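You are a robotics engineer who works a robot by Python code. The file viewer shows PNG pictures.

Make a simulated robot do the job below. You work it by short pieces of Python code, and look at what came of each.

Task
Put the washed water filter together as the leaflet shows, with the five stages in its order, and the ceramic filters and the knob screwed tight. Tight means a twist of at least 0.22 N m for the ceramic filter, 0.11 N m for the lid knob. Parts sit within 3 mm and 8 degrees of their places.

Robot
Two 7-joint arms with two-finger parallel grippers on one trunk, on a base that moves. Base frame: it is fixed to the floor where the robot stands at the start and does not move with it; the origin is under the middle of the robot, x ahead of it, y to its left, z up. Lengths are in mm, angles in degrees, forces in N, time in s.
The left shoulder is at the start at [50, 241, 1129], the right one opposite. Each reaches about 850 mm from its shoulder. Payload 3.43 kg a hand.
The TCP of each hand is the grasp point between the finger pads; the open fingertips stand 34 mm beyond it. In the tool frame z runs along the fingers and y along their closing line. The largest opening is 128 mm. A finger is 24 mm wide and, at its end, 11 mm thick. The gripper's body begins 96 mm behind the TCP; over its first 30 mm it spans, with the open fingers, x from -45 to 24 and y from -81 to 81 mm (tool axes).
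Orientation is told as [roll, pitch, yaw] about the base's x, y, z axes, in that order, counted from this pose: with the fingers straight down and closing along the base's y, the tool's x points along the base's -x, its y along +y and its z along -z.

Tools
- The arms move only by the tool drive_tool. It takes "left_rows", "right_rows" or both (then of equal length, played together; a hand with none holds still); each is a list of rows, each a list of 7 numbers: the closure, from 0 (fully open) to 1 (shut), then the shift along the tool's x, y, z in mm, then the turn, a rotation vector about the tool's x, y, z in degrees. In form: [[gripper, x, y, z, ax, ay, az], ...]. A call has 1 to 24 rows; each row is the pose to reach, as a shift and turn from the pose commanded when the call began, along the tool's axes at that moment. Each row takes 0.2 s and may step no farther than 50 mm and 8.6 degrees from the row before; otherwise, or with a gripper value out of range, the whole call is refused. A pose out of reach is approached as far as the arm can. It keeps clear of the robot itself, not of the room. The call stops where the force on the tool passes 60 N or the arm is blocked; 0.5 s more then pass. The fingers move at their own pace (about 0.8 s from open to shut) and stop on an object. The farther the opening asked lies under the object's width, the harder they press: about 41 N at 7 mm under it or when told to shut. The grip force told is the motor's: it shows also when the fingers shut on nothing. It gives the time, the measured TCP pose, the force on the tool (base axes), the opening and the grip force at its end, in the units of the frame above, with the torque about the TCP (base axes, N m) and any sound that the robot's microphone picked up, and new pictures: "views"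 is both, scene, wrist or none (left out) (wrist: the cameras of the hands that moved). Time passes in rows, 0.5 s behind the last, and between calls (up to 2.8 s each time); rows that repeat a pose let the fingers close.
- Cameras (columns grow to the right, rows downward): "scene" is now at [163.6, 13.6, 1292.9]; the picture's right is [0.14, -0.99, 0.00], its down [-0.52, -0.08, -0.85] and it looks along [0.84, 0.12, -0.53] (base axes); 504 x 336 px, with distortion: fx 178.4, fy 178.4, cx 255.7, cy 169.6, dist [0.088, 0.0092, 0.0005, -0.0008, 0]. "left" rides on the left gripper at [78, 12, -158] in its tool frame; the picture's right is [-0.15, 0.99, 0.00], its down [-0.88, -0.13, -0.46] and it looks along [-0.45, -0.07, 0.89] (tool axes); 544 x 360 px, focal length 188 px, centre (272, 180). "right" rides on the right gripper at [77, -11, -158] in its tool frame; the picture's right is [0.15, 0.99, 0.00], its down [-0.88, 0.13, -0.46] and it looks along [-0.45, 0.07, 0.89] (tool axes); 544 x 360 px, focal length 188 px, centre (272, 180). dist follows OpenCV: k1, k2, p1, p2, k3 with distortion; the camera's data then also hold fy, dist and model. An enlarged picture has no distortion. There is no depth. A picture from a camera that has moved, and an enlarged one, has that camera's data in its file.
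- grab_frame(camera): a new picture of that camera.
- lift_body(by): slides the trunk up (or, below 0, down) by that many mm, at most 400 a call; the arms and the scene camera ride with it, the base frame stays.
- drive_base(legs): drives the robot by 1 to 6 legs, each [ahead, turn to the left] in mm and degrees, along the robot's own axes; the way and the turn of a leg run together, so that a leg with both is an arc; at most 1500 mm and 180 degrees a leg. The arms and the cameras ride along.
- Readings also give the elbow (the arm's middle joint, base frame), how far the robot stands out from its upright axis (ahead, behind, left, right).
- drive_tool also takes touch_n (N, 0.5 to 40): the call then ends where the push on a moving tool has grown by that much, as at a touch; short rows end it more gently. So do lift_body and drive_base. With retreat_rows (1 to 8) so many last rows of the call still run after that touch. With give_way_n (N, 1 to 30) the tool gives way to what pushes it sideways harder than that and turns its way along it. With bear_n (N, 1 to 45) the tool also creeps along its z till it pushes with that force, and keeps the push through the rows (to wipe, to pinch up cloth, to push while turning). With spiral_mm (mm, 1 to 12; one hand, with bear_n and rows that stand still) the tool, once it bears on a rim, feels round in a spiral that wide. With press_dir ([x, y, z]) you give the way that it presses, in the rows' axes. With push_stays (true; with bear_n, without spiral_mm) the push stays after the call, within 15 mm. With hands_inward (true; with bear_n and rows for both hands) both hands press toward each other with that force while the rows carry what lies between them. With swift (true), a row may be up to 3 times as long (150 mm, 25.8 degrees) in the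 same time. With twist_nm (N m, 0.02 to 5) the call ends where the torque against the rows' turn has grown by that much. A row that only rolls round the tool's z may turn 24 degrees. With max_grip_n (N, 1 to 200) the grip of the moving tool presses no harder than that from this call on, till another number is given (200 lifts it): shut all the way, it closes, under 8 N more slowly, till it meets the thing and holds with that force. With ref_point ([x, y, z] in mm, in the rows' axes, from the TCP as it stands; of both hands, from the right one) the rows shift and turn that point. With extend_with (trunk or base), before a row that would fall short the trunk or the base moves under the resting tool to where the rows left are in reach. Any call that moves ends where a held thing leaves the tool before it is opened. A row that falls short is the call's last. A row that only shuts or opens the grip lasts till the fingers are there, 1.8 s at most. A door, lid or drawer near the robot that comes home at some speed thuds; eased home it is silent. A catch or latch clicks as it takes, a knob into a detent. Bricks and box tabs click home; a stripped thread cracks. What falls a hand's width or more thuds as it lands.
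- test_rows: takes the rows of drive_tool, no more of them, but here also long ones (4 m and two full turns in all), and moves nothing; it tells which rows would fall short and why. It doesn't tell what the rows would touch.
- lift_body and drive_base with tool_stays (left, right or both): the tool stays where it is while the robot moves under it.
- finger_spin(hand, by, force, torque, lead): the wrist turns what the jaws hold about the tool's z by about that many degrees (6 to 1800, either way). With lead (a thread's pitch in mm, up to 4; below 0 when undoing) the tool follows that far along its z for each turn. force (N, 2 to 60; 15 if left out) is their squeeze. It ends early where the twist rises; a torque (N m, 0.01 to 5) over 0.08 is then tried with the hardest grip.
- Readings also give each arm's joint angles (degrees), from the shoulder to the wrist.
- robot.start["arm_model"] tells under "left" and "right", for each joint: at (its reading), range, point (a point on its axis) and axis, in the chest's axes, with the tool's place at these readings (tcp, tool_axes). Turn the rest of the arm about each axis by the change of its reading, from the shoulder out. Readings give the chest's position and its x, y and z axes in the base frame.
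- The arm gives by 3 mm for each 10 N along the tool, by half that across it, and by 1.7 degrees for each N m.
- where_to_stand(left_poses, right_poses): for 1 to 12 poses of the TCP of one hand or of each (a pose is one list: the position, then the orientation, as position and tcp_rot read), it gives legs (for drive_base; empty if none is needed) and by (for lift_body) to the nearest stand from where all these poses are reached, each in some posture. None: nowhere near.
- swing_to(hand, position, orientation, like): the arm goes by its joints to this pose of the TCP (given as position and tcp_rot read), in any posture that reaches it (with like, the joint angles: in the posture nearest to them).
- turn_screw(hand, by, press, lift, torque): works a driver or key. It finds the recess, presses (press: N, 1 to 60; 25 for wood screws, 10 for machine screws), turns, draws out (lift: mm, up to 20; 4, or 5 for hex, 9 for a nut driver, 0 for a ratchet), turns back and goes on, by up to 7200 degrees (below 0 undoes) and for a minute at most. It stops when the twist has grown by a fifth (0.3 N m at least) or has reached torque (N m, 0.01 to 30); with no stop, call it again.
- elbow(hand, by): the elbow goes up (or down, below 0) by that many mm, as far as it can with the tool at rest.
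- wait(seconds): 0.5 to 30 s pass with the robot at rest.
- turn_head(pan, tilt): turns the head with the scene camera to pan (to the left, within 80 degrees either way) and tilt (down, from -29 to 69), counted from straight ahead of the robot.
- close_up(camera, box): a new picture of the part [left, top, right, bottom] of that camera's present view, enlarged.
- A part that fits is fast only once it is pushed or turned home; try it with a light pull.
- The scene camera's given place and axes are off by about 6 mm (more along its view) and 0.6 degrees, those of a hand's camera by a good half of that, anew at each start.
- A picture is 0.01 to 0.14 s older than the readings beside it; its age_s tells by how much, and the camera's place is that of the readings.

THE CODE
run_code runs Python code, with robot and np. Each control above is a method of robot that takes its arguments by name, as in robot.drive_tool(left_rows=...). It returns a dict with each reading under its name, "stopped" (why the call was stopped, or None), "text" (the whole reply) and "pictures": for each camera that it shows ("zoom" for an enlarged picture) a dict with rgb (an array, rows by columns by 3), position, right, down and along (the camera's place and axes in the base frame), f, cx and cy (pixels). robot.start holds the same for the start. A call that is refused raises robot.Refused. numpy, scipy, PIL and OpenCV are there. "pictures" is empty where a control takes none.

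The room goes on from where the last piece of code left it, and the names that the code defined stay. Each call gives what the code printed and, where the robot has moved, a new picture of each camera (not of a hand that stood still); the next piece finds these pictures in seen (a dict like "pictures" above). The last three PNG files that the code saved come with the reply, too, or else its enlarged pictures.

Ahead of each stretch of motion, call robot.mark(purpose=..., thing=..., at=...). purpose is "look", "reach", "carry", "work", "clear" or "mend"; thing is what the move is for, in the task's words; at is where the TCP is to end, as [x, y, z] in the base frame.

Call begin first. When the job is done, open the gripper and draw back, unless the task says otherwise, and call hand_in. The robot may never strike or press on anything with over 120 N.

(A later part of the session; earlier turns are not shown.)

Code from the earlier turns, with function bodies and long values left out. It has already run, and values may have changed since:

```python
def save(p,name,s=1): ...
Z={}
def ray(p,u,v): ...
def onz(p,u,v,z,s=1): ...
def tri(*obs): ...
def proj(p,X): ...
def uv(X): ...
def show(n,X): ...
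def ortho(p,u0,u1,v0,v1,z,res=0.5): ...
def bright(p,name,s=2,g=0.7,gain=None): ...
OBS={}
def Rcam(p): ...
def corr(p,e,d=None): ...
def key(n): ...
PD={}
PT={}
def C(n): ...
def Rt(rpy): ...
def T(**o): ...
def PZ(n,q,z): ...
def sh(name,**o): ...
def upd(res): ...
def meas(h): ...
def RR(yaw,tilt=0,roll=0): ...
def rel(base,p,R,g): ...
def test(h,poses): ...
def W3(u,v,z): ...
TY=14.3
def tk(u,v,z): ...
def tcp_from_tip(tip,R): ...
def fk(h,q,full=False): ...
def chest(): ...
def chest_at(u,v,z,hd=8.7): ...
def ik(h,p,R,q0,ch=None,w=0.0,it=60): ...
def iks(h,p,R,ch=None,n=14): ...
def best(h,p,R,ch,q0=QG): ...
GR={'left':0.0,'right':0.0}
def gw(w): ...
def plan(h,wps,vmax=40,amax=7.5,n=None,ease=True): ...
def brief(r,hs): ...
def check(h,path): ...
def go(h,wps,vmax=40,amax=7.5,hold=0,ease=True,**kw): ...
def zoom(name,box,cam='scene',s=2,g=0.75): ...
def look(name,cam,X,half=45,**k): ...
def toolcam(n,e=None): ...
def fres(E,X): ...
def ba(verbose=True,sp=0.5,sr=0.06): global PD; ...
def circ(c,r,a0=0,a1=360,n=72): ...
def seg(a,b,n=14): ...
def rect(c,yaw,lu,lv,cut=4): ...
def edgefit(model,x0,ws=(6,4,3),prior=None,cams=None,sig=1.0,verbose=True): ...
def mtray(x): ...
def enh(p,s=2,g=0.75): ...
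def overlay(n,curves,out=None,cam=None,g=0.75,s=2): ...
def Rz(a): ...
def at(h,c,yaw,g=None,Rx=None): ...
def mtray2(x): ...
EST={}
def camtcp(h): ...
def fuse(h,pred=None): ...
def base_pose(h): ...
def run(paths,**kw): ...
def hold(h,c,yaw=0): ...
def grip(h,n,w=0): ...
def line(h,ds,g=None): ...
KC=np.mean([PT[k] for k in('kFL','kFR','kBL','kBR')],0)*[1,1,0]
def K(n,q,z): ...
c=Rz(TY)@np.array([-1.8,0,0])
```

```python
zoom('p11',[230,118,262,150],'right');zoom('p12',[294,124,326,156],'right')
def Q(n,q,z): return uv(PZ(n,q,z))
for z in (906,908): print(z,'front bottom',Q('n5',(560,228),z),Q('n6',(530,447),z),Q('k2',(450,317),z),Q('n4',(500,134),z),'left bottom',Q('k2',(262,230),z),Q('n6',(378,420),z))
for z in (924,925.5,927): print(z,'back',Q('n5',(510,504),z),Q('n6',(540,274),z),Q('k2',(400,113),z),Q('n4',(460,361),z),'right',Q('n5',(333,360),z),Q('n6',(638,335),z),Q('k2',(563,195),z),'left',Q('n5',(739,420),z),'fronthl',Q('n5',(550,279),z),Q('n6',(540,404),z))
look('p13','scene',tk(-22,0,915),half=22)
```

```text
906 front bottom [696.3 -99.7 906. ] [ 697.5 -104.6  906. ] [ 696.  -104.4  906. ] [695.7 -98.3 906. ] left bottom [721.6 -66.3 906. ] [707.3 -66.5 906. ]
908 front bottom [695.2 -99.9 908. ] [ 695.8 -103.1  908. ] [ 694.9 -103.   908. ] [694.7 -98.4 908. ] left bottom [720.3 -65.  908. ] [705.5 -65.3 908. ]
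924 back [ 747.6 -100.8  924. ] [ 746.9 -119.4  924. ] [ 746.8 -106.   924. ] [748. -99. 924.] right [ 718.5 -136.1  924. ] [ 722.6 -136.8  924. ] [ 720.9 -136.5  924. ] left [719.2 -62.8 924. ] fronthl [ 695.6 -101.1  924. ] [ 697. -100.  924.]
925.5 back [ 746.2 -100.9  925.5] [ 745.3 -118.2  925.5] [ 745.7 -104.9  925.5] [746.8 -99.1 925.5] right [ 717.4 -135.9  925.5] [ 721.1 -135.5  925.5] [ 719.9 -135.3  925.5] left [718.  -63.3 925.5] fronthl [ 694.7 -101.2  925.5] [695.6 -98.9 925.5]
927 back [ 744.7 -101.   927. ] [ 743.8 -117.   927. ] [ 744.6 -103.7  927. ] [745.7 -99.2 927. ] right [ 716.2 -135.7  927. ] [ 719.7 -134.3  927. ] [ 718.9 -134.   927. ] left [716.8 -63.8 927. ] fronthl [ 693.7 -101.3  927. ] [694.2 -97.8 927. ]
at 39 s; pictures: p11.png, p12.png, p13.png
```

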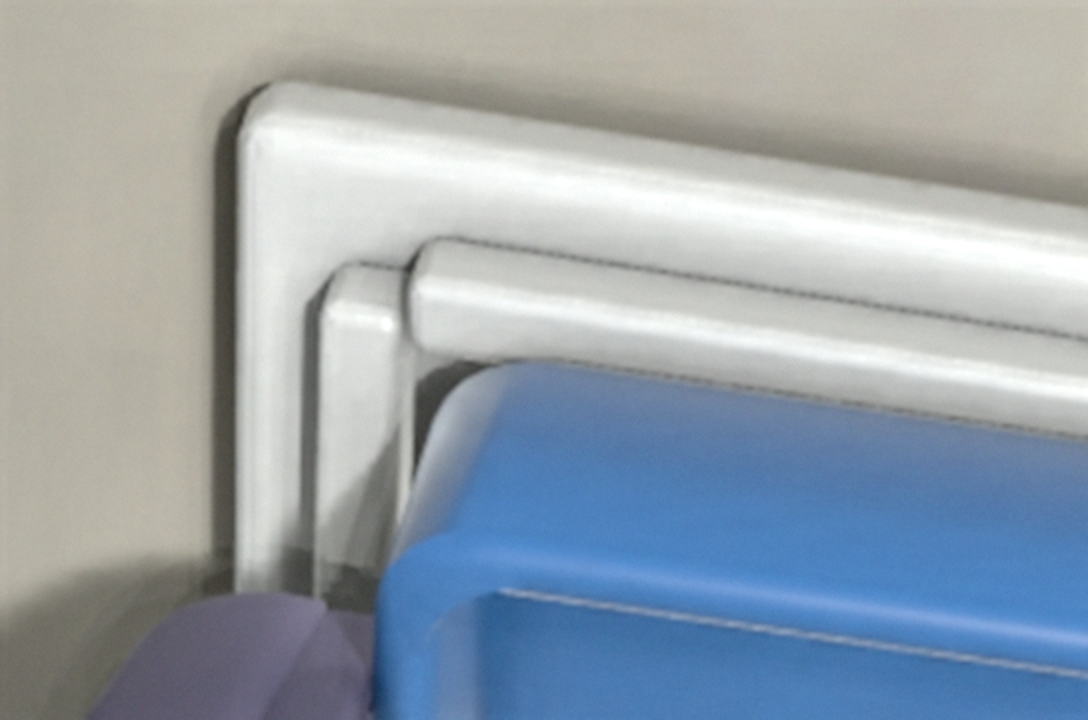

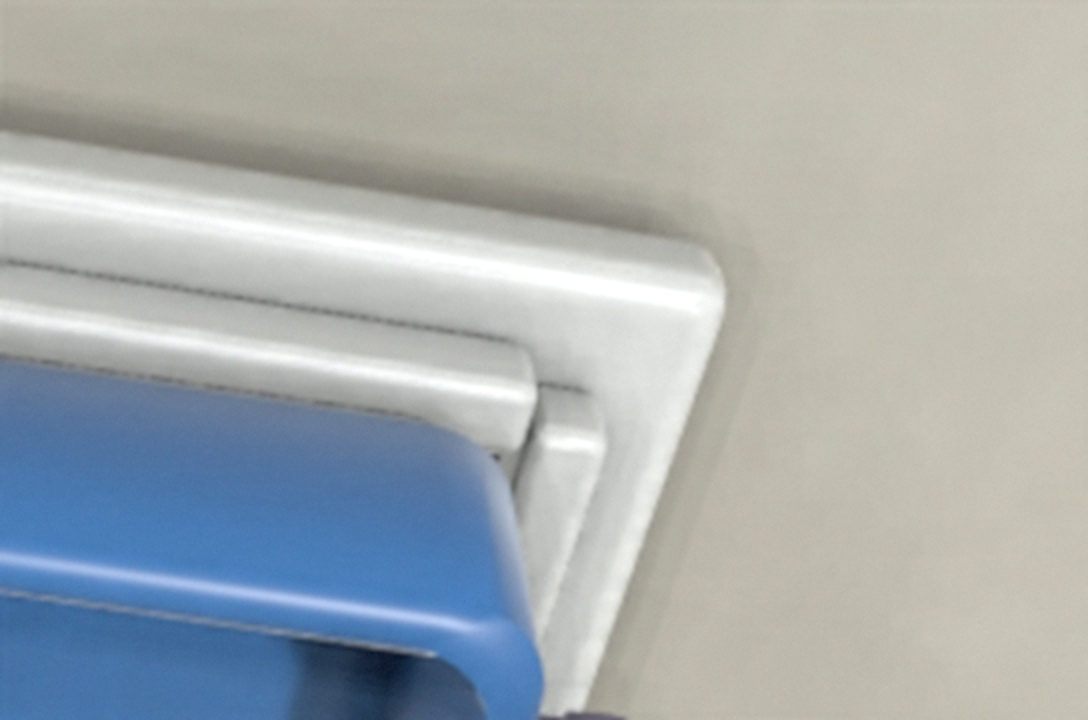

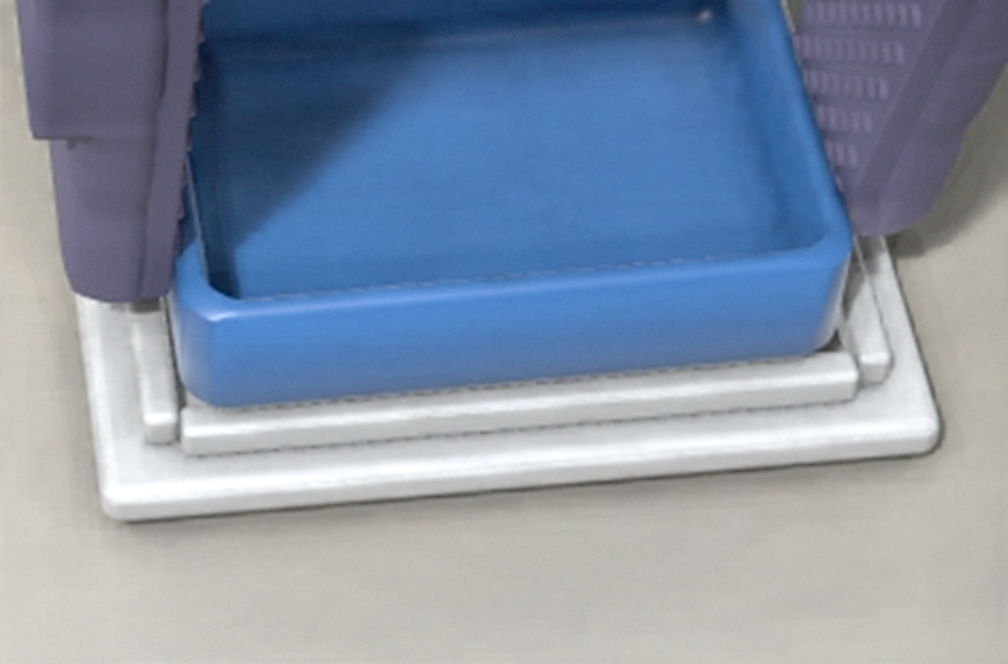

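```python
for n,pts in dict(p3=dict(kl=(800,205),kr=(330,132),r=(309,330),l=(768,395),b=(500,487),f=(550,180)),p7=dict(kl=(803,211),kr=(331,138),r=(316,330),l=(776,395),b=(500,492),f=(550,186)),p9=dict(kl=(805,210),kr=(335,138),r=(323,330),l=(779,395),b=(500,479),f=(550,172))).items():
    k=(K(n,pts['kl'],912.7)+K(n,pts['kr'],912.7))/2
    print(n,'kerb mid',k,'right',K(n,pts['r'],930.5)-k,'left',K(n,pts['l'],930.5)-k,'back',K(n,pts['b'],930.5)-k,'front',K(n,pts['f'],913.5)-k)
im=enh(Z['p9'],4); im.crop((560,200,1760,1100)).save('c.png')
```

```text
p3 kerb mid [-27.4   0.  912.7] right [ 24.2 -36.1  17.8] left [24.1 36.4 17.8] back [52.  -2.8 17.8] front [ 1.9 -2.5  0.8]
p7 kerb mid [-26.9   -0.45 912.7 ] right [ 23.   -35.45  17.8 ] left [22.9  37.15 17.8 ] back [52.   -3.25 17.8 ] front [ 2.   -2.75  0.8 ]
p9 kerb mid [-27.25  -0.25 912.7 ] right [ 23.25 -35.05  17.8 ] left [23.15 37.45 17.8 ] back [49.85 -4.15 17.8 ] front [-0.25 -3.55  0.8 ]
at 39 s; pictures: c.png
```

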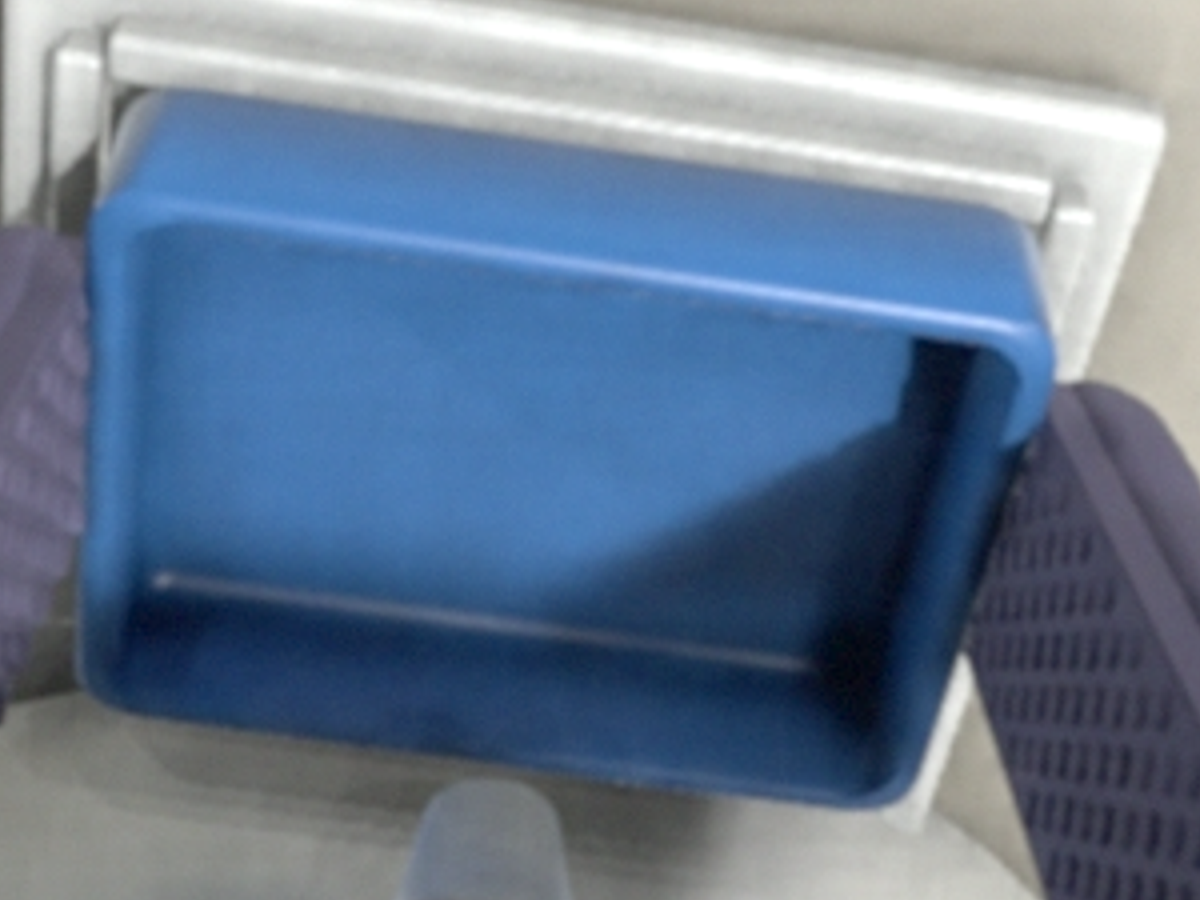

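```python
c=Rz(TY)@np.array([1.1,-0.85,0])
r=run({'right':line('right',[c+[0,0,z] for z in (0.7,0,-2,-4,-5.5,-7,-8.5)])},touch_n=4)
if EST['right'][0][2]>954.5:
    R=EST['right'][1]
    r=upd(robot.drive_tool(right_rows=[[1,0,0,0,0,0,0]]*3,bear_n=5,spiral_mm=2,press_dir=(R.T@[0,0,-1]).tolist(),max_grip_n=40)); brief(r,['right']); fuse('right')
look('p14','right',tk(0,0,925),half=80); look('p15','scene',tk(0,0,925),half=40)
```

```text
right off by [0.8 0.7 9.3]
right pos [633.4, 211.4, 957.7] uv [657.1 118.9 957.7] rot [-0.2, -15.5, 14.6] F [0.7, 0.4, 0.6] T [0.02, 0.02, 0.0] w 71.2 gf 18.9 q [ 118.   21. -110.  110.  -84.   70. -100.]
t 40.9 stopped: stopped in row 5 (right hand): the force on the tool changed by as much as was asked; the commanded pose now lies on the row's line, as far along as the tool got ["right joints allow a turn about the tool's z of: [300.0, -70.0]", "stopped in row 5 (right hand): the force on the tool changed by as much as was asked; the commanded pose now lies on the row's line, as far along as the tool got"]
right est [633.2 210.9 957. ] uv [656.8 118.4 957. ] read-est [0.2 0.5 0.7] cam-est [-0.1 -0.4 -0.5]
right pos [633.4, 211.4, 950.7] uv [657.1 118.9 950.7] rot [-0.2, -15.5, 14.6] F [-0.3, 0.0, 1.0] T [0.04, 0.01, -0.03] w 70.5 gf 39.8 q [ 118.   21. -110.  110.  -84.   70. -100.]
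t 44.8 stopped: stopped in row 3 (right hand): it sank and bears again, or is held from two sides; the commanded pose is now the measured one ["right joints allow a turn about the tool's z of: [290.0, -70.0]", 'the right tool went since the first touch: [1.8, -0.2, -4.9]', 'stopped in row 3 (right hand): it sank and bears again, or is held from two sides; the commanded pose is now the measured one']
right est [633.8 210.9 951.3] uv [657.4 118.4 951.3] read-est [-0.4  0.5 -0.6] cam-est [ 0.3 -0.4  0.5]
at 45 s; pictures: scene, right, p14.png, p15.png
```

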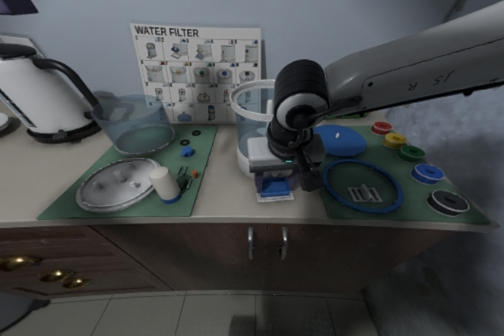

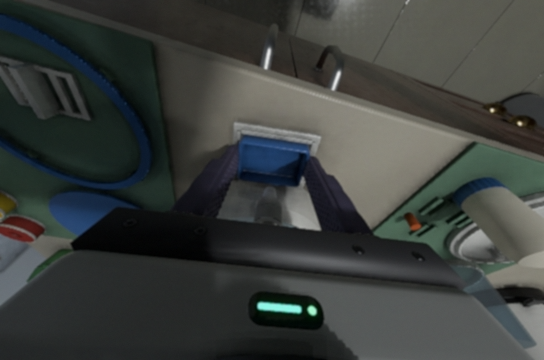

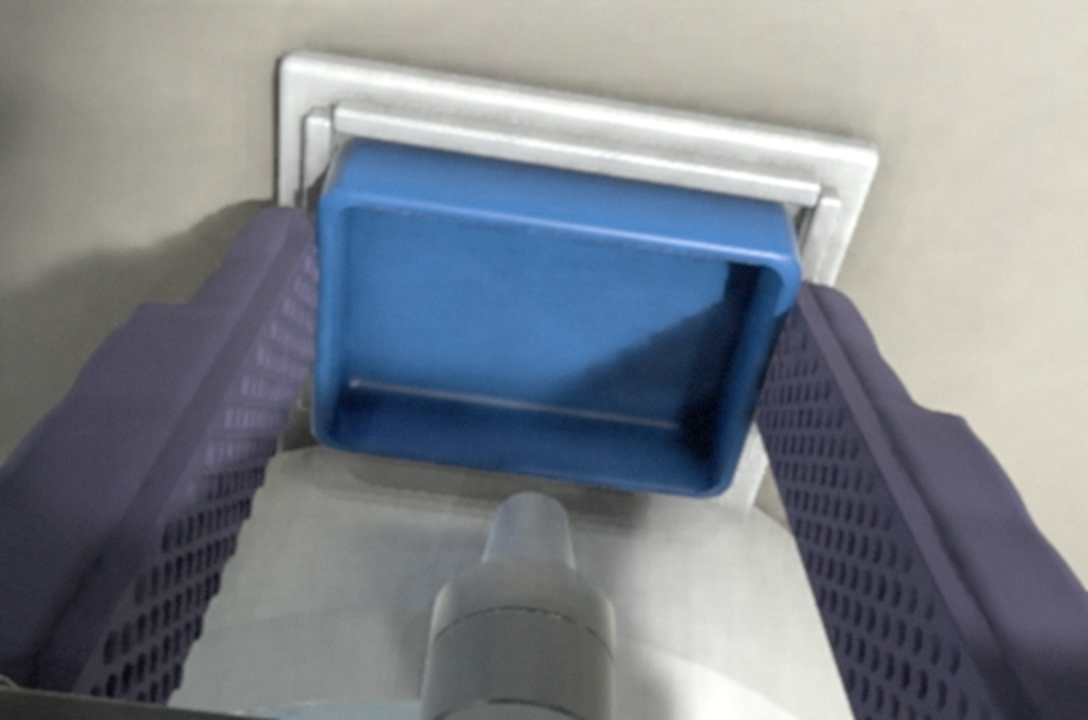

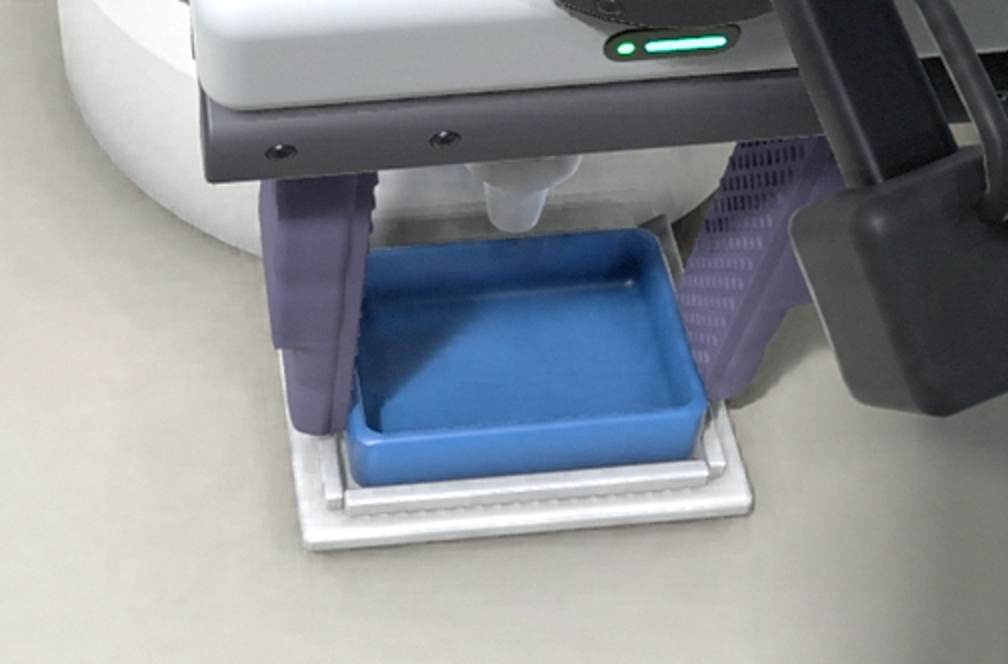

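```python
tap=PT['tap']; print(tap, Rz(-TY)@(tap-KC))
def mtap(x): return [(n,circ(x[:3],r)) for n in ('n2','k3','k1') for r in x[3:5]]
xt=edgefit(mtap,[*tap,13,7.5],ws=(5,3,2))
cs=[circ(xt[:3],xt[3]),circ(xt[:3],xt[4]),circ([*xt[:2],980],13,n=40),circ([*xt[:2],972],13,n=40),circ([*xt[:2],966],7,n=30),circ([*xt[:2],955],5,n=20)]
overlay('n2',cs,'o1.png'); overlay('p14',cs,'o2.png')
for k in ('gFL','gFR','gBL','gBR','finBL','finBR'): print(k,uv(PT[k]))
zoom('p16',[0,20,130,140],'right')
```

```text
[650.7  215.13 995.88] [  4.66  -0.08 995.88]
fit [650.81 215.3  995.76  11.82   6.64] med res 0.43
gFL [632.3 -68.3 911.8]
gFR [ 632.6 -131.2  911.8]
gBL [675.2 -68.2 911.7]
gBR [ 675.5 -131.5  911.3]
finBL [674.9 -96.6 926. ]
finBR [ 675.5 -102.9  925.5]
at 45 s; pictures: o1.png, o2.png, p16.png
```

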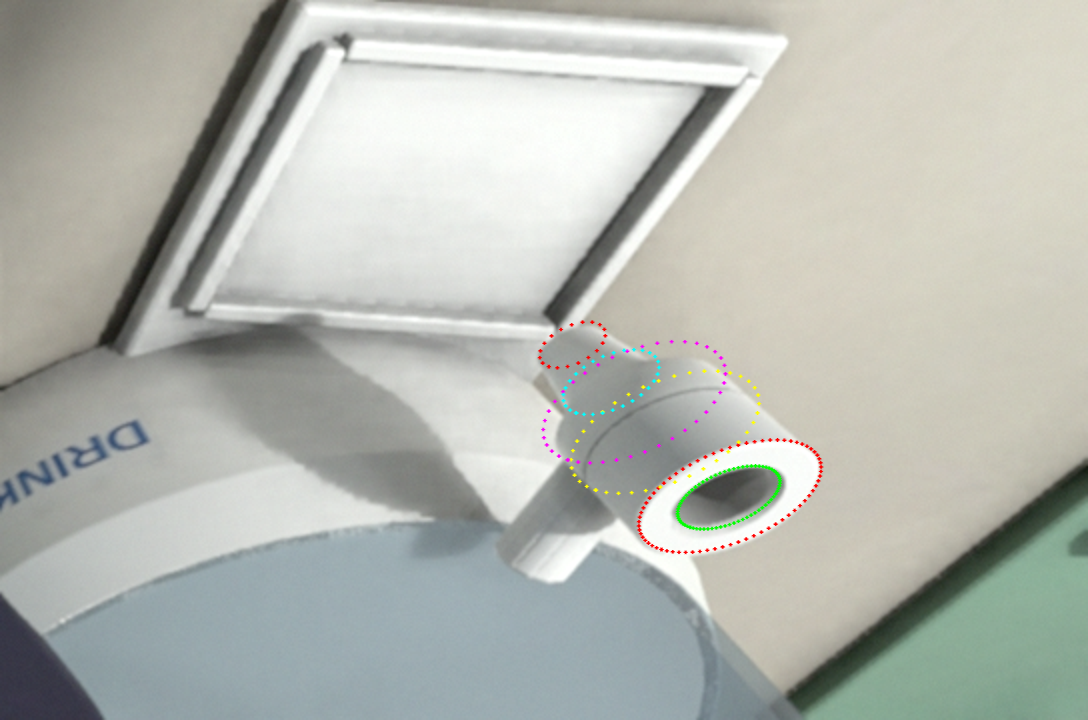

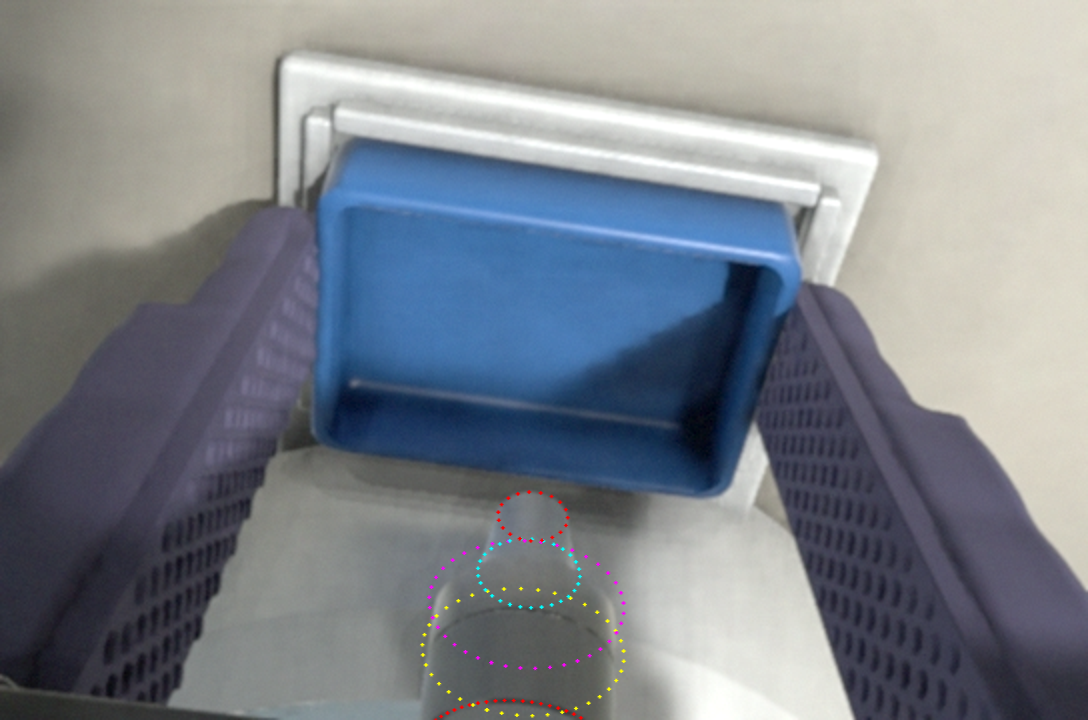

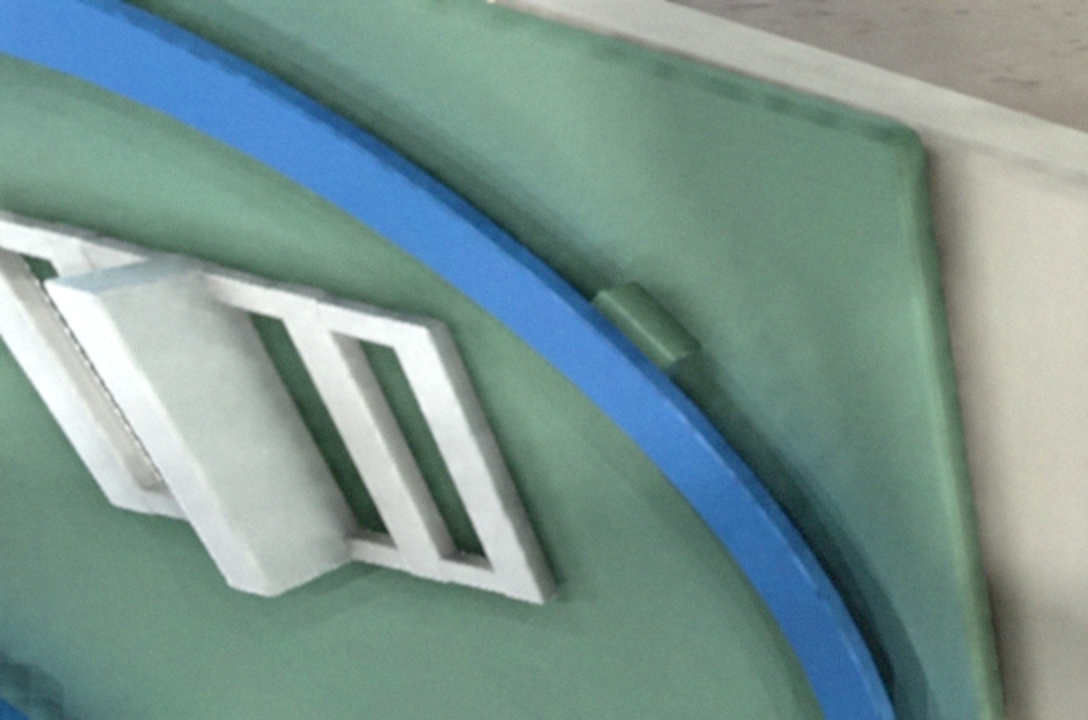

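```python
p,R0=base_pose('right')
R=RR(8.4,30); tg=tcp_from_tip(W3(653.9-7.8,-99.75,919.5),R)
robot.mark(purpose="clear",thing="drip tray",at=(p+Rz(TY)@[-25,0,30]).tolist())
GR['right']=gw(86)
r=upd(robot.drive_tool(right_rows=[[GR['right'],0,0,0,0,0,0]]))
wp=[(p+Rz(TY)@[-22,0,28],RR(TY,17),gw(86)),(tcp_from_tip(tk(-32,-70,965),RR(12,22)),RR(12,22),gw(50)),(tg-38*R[:,2]+[0,0,4],R,gw(24))]
robot.mark(purpose="reach",thing="drip grid",at=tg.tolist())
path=plan('right',wp,vmax=35)
if check('right',path+[(tg,R,gw(24))]):
    r=run({'right':path})
    look('q1','right',W3(654,-100,915),half=60); look('q2','scene',tk(0,0,925),half=30)
```

```text
every row is in reach
right pos [617.4, -11.0, 985.9] uv [609.5 -98.9 985.9] rot [0.0, -30.0, 8.1] F [0.2, -0.4, 0.5] T [-0.01, 0.04, 0.03] w 28.6 gf 0.1 q [ 132.   73. -118.  143. -102.   77. -109.]
t 48.5 stopped: None ["right joints allow a turn about the tool's z of: [280.0, -60.0]"]
right est [618.3 -11.6 985.9] uv [610.3 -99.6 985.9] read-est [-0.9  0.6 -0. ] cam-est [ 0.9 -0.1  0.1]
at 49 s; pictures: scene, right, q1.png, q2.png
```

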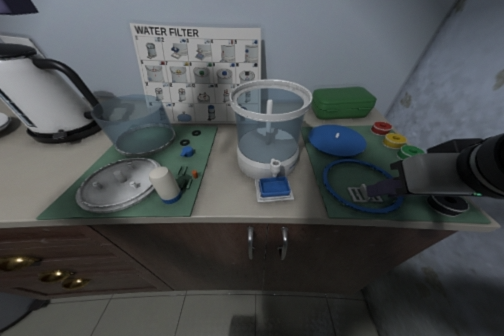

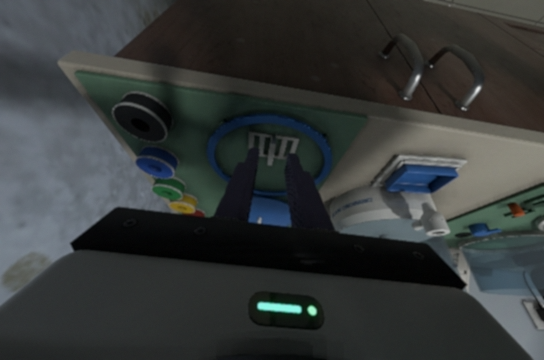

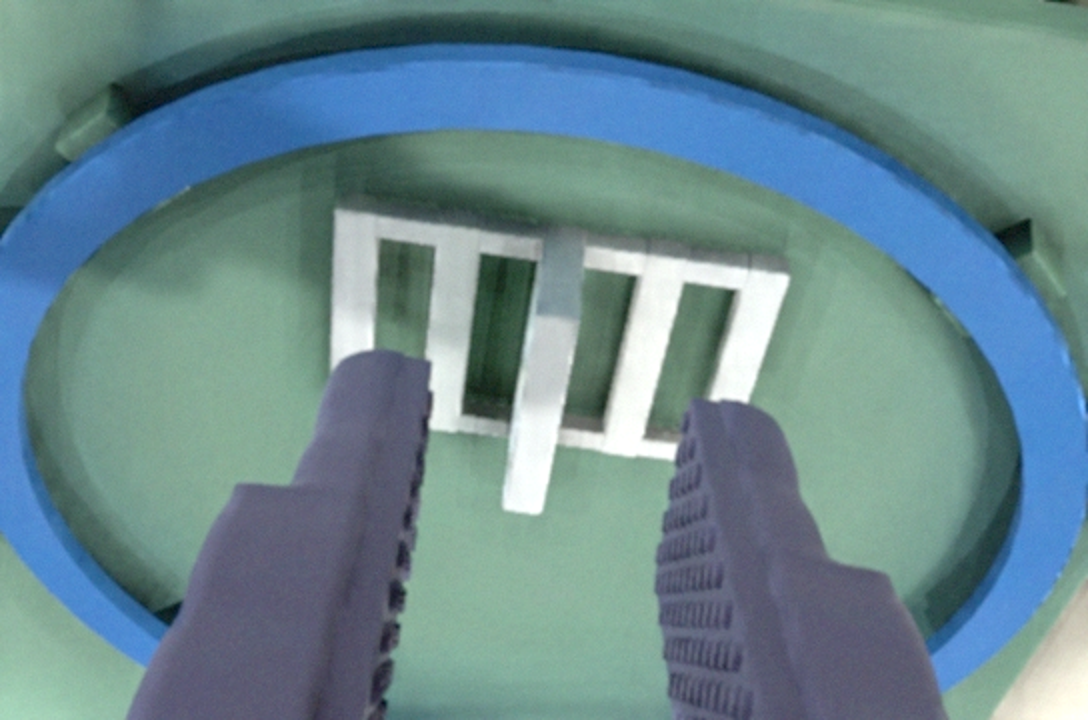

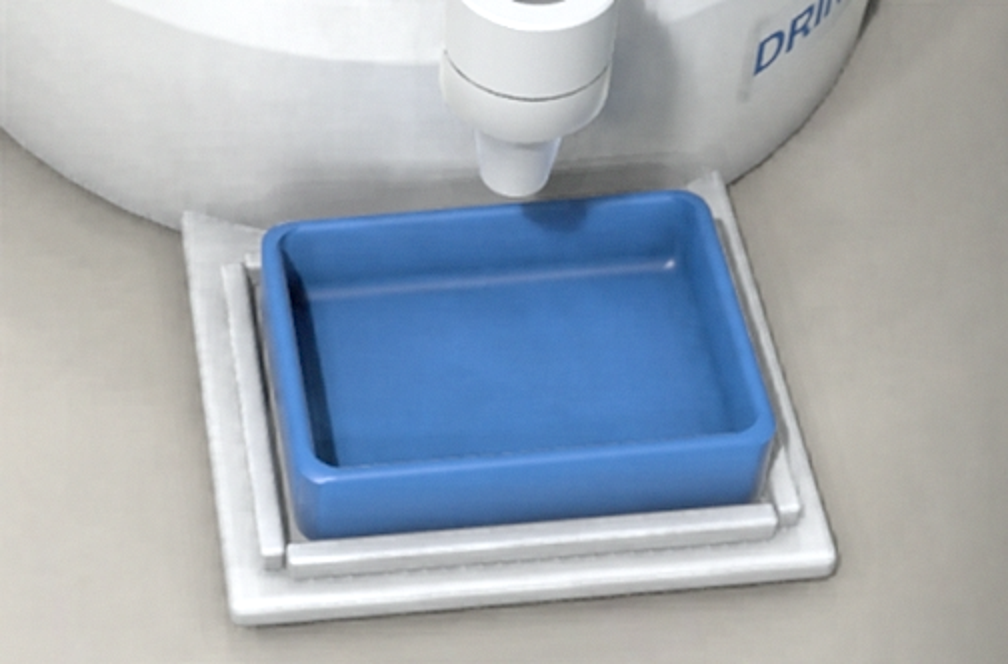

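```python
for k,q in dict(gFL=(789,274),gFR=(334,209),finBL=(541,515),finBR=(503,511)).items(): OBS[k]['q1']=q
OBS['hFL']['q2']=(232,612);OBS['hFR']['q2']=(837,562)
ba(['gFL','gFR','gBL','gBR','finBL','finBR','tap'],sp=0.8); print(PD[key('q1')])
gc=np.mean([PT[k] for k in ('gFL','gFR','gBL','gBR')],0); print(uv(gc))
def mtr(x):
    e=rect(x[:3],x[3],x[4],x[5]); i=rect(x[:3],x[3],x[4]-2*x[6],x[5]-2*x[6])
    return [('q2',e['B']),('q2',e['L']),('q2',e['R']),('q2',i['F']),('q2',i['L'])]
x=edgefit(mtr,[*tk(0,0,925.3),TY,52,72,3],ws=(6,4,3),prior=[9,9,0.1,5,1,1,1]); print(Rz(-TY)@(x[:3]-KC))
overlay('q2',[c for _,c in mtr(x)],'o1.png'); TRAY=x.copy()
```

```text
scene [ 2.73 -5.44  0.94 -0.2  -0.14  0.38] +- [0.87 1.1  0.98 0.11 0.09 0.06]
left [ 1.01  3.4   3.73 -0.14 -0.21  0.23] +- [0.47 0.64 1.07 0.1  0.09 0.09]
right [-1.24  2.14  3.54 -0.12 -0.17 -0.06] +- [0.35 0.56 1.01 0.1  0.08 0.07]
tap [650.7 215.  996.2] uv [674.7 120.  996.2] +- [0.7 0.5 1. ]
gFL [635.6  22.4 912.1] uv [632.3 -68.5 912.1] +- [0.7 0.4 1.1]
gFR [644.8 -39.8 912.2] uv [ 632.5 -131.4  912.2] +- [0.8 0.5 1.2]
gBL [677.9  28.7 912.2] uv [675.1 -68.3 912.2] +- [0.8 0.4 1.2]
gBR [687.2 -33.8 911.9] uv [ 675.4 -131.5  911.9] +- [0.9 0.5 1.3]
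finBL [681.7   0.5 926.6] uv [674.8 -96.7 926.6] +- [0.8 0.4 1.1]
finBR [683.   -5.5 926.3] uv [ 675.2 -102.8  926.3] +- [0.8 0.4 1.1]
big [('filt', 'i3', array([ 0.6, -3.7])), ('hFL', 'k1', array([0.1, 4.4])), ('red', 'rightmat', array([-0.4,  4.4]))]
[-0.58  0.36 -0.3   0.01  0.02  0.  ]
[653.8 -99.9 912.1]
fit [644.41 213.95 925.3   14.78  55.18  74.03   5.4 ] med res 0.2
[ -1.73   0.33 925.3 ]
at 49 s; pictures: o1.png
```

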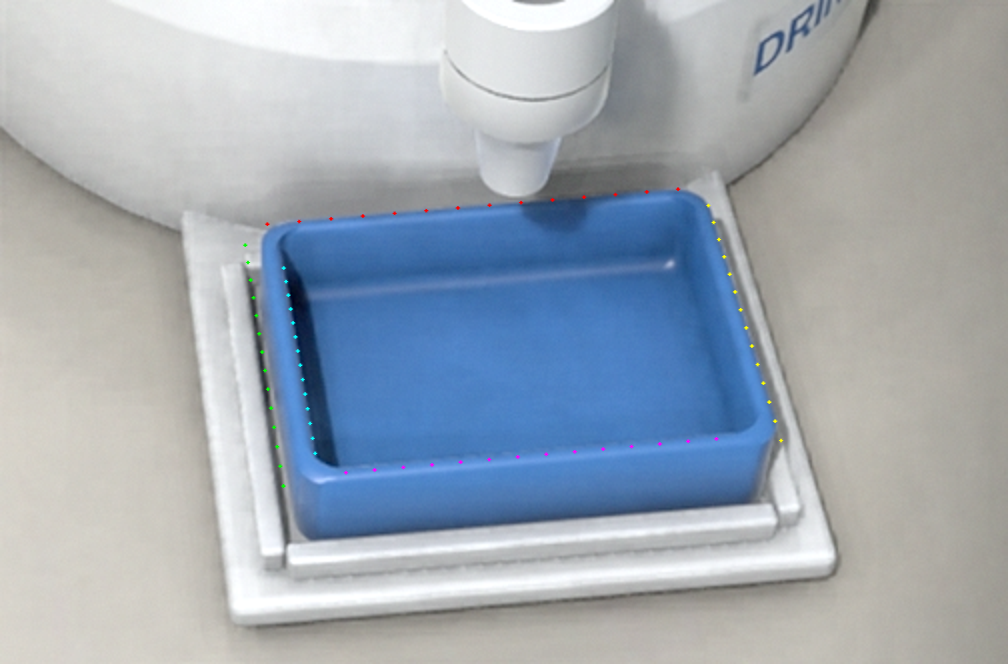

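```python
R=RR(8.4,30); tg=tcp_from_tip(W3(653.8-8.0,-99.85,920.0),R)
r=go('right',[(tg,R,gw(24))],vmax=20)
look('q3','right',W3(654,-100,915),half=60)
r=grip('right',25)
if 3<r['right_gripper_width']<9:
    hold('right',W3(653.8,uv(EST['right'][0])[1],908),8.4)
    wp=[at('right',W3(654,-97,935),8.4),at('right',W3(648,-20,942),10),at('right',tk(-36,-35,935),13.5),at('right',tk(-22,-2,930),TY),at('right',tk(-1,-0.7,928.5),TY)]
    robot.mark(purpose="carry",thing="drip grid",at=at('right',tk(0,0,912),TY)[0].tolist())
    path=plan('right',wp,vmax=25)
    if check('right',path):
        r=run({'right':path}); print('target',wp[-1][0])
        look('q4','right',tk(0,0,930),half=60); look('q5','scene',tk(0,0,930),half=35)
```

```text
right pos [637.8, -10.9, 949.2] uv [ 629.7 -101.8  949.2] rot [0.0, -29.9, 8.6] F [0.6, -0.5, -0.9] T [0.0, 0.0, 0.01] w 23.8 gf 0.0 q [ 126.   71. -123.  140. -110.   71. -108.]
t 49.6 stopped: None ["right joints allow a turn about the tool's z of: [280.0, -60.0]"]
right est [637.1  -9.7 949.5] uv [ 629.2 -100.4  949.5] read-est [ 0.7 -1.2 -0.3] cam-est [-0.   0.3  0.3]
right pos [637.9, -10.9, 949.4] uv [ 629.8 -101.8  949.4] rot [0.0, -30.0, 8.7] F [0.0, 0.7, 1.0] T [0.03, -0.02, 0.01] w 4.8 gf 25.1 q [ 126.   71. -123.  140. -110.   71. -108.]
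t 51.2 stopped: None ["right joints allow a turn about the tool's z of: [280.0, -60.0]"]
held at [-0.6 -0.  48.3]
every row is in reach
right pos [623.2, 207.5, 969.7] uv [646.4 116.5 969.7] rot [0.0, -29.9, 14.4] F [0.4, -0.3, -0.3] T [-0.01, 0.01, 0.04] w 4.8 gf 25.2 q [ 120.   24. -109.  124. -102.   71.  -82.]
t 54.4 stopped: None ["right joints allow a turn about the tool's z of: [260.0, -90.0]"]
right est [622.3 206.7 970. ] uv [645.5 115.8 970. ] read-est [ 0.9  0.8 -0.3] cam-est [ 0.5 -1.1  0.2]
target [621.48 207.08 970.01]
at 54 s; pictures: scene, right, q3.png, q4.png, q5.png
```

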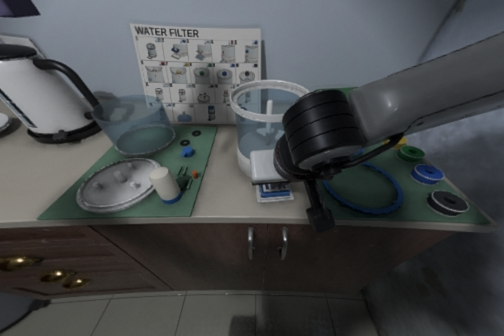

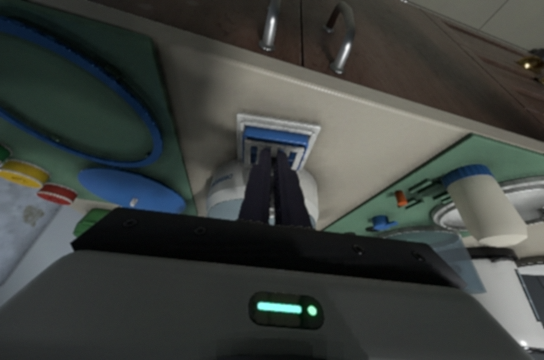

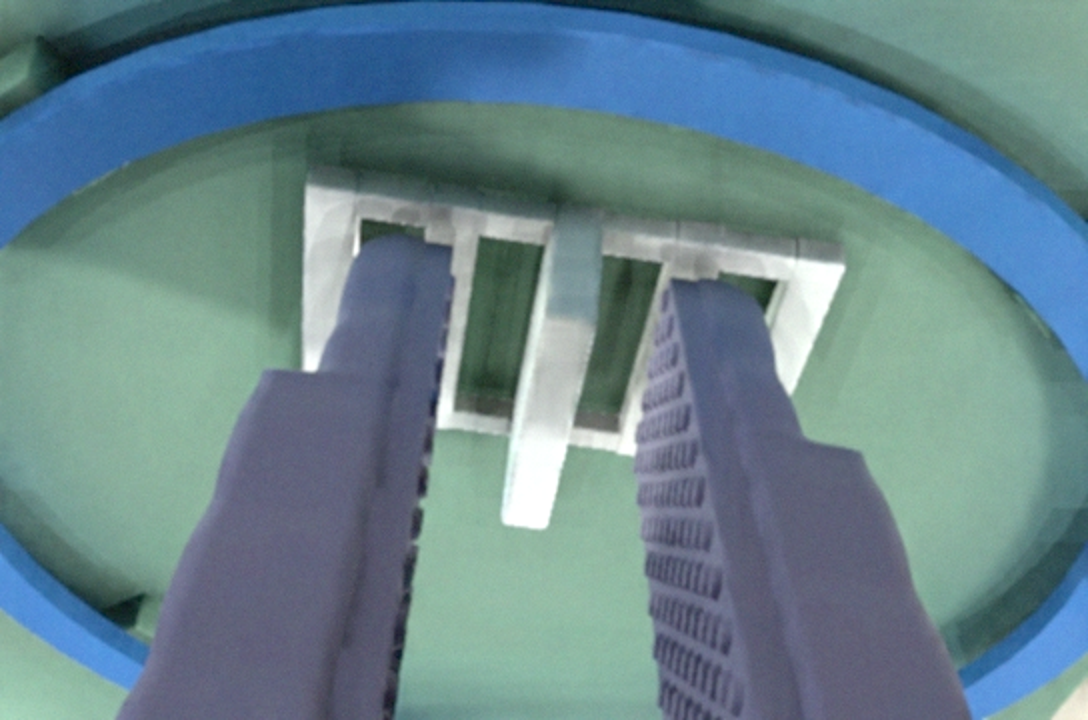

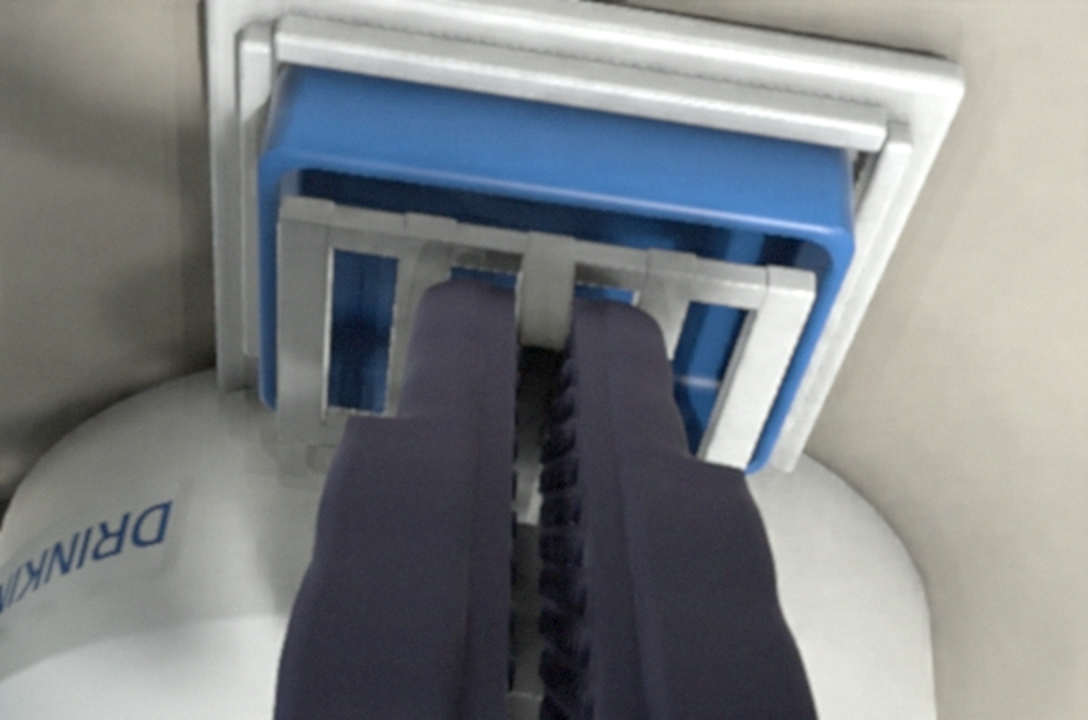

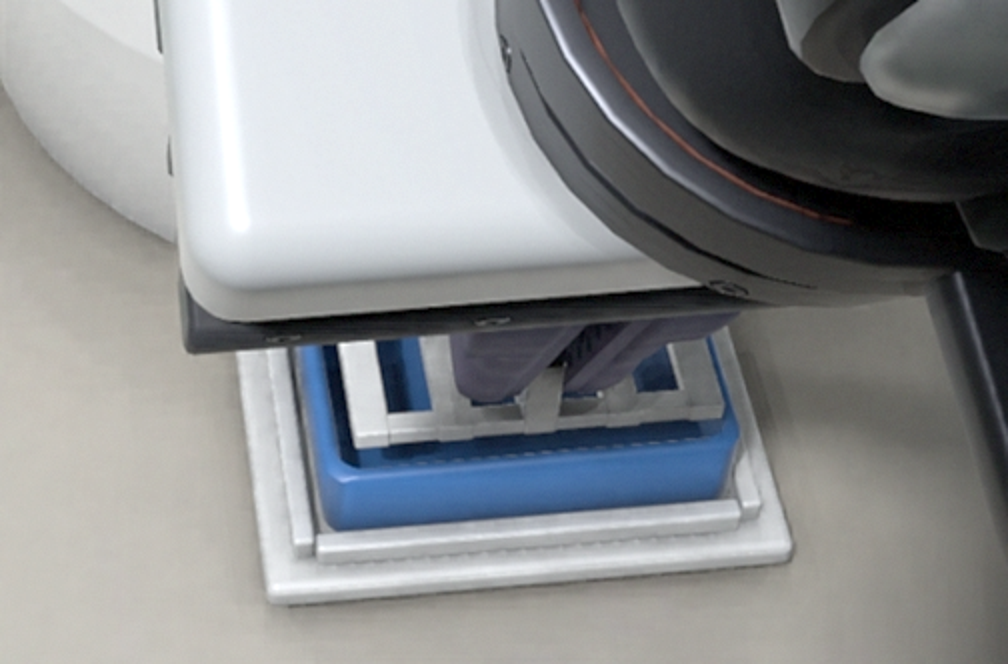

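```python
print('kerb',K('q4',(882,152),912.9),K('q4',(275,59),912.9))
print('grid',K('q4',(815,290),932.6),K('q4',(278,218),932.6),K('q4',(277,440),932.6),K('q4',(750,467),932.6))
print('tray inner front',K('q4',(310,169),925.5),K('q4',(800,236),925.5),'inner right',K('q4',(280,200),925.5),'inner left',K('q4',(832,262),925.5),'outer',K('q4',(259,250),925),K('q4',(832,305),925))
print('scene grid',K('q5',(355,436),932.6),K('q5',(724,404),932.6),'tray inner front',K('q5',(380,467),925.5),K('q5',(700,437),925.5),'inner left',K('q5',(333,400),925.5))
```

```text
kerb [-27.3  36.1 912.9] [-27.6 -37.8 912.9]
grid [-22.7  28.6 932.6] [-21.8 -34.4 932.6] [ 21.4 -34.3 932.6] [ 12.9  29.5 932.6]
tray inner front [-23.2 -31.7 925.5] [-24.   26.6 925.5] inner right [-17.3 -35.2 925.5] inner left [-20.4  31.5 925.5] outer [ -7.5 -37.9 925. ] [-12.5  33.8 925. ]
scene grid [-21.8  29.5 932.6] [-21.6 -33.5 932.6] tray inner front [-23.4  25.3 925.5] [-22.7 -29.9 925.5] inner left [ -8.2  31.4 925.5]
at 54 s; pictures: none, as the robot has not moved
```

```python
c=Rz(TY)@np.array([0.2,0.7,0])
r=run({'right':line('right',[c+[0,0,-z] for z in (1.5,5,9,12,14.5,16.5,18,19.5)])},touch_n=3)
look('q6','right',tk(0,0,920),half=60); look('q7','scene',tk(0,0,920),half=35)
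```

```text
right off by [-0.1  0.9  1.9]
right pos [622.3, 208.3, 952.4] uv [645.6 117.4 952.4] rot [0.0, -29.9, 14.5] F [0.7, 0.7, 1.2] T [-0.02, 0.0, -0.01] w 4.8 gf 24.9 q [ 118.   22. -111.  125. -105.   71.  -80.]
t 56.7 stopped: stopped in row 8 (right hand): the force on the tool changed by as much as was asked; the commanded pose now lies on the row's line, as far along as the tool got ["right joints allow a turn about the tool's z of: [270.0, -90.0]", "stopped in row 8 (right hand): the force on the tool changed by as much as was asked; the commanded pose now lies on the row's line, as far along as the tool got"]
right est [621.8 207.7 952.9] uv [645.1 116.9 952.9] read-est [ 0.5  0.6 -0.5] cam-est [-0.4 -0.5  0.4]
at 57 s; pictures: scene, right, q6.png, q7.png
```

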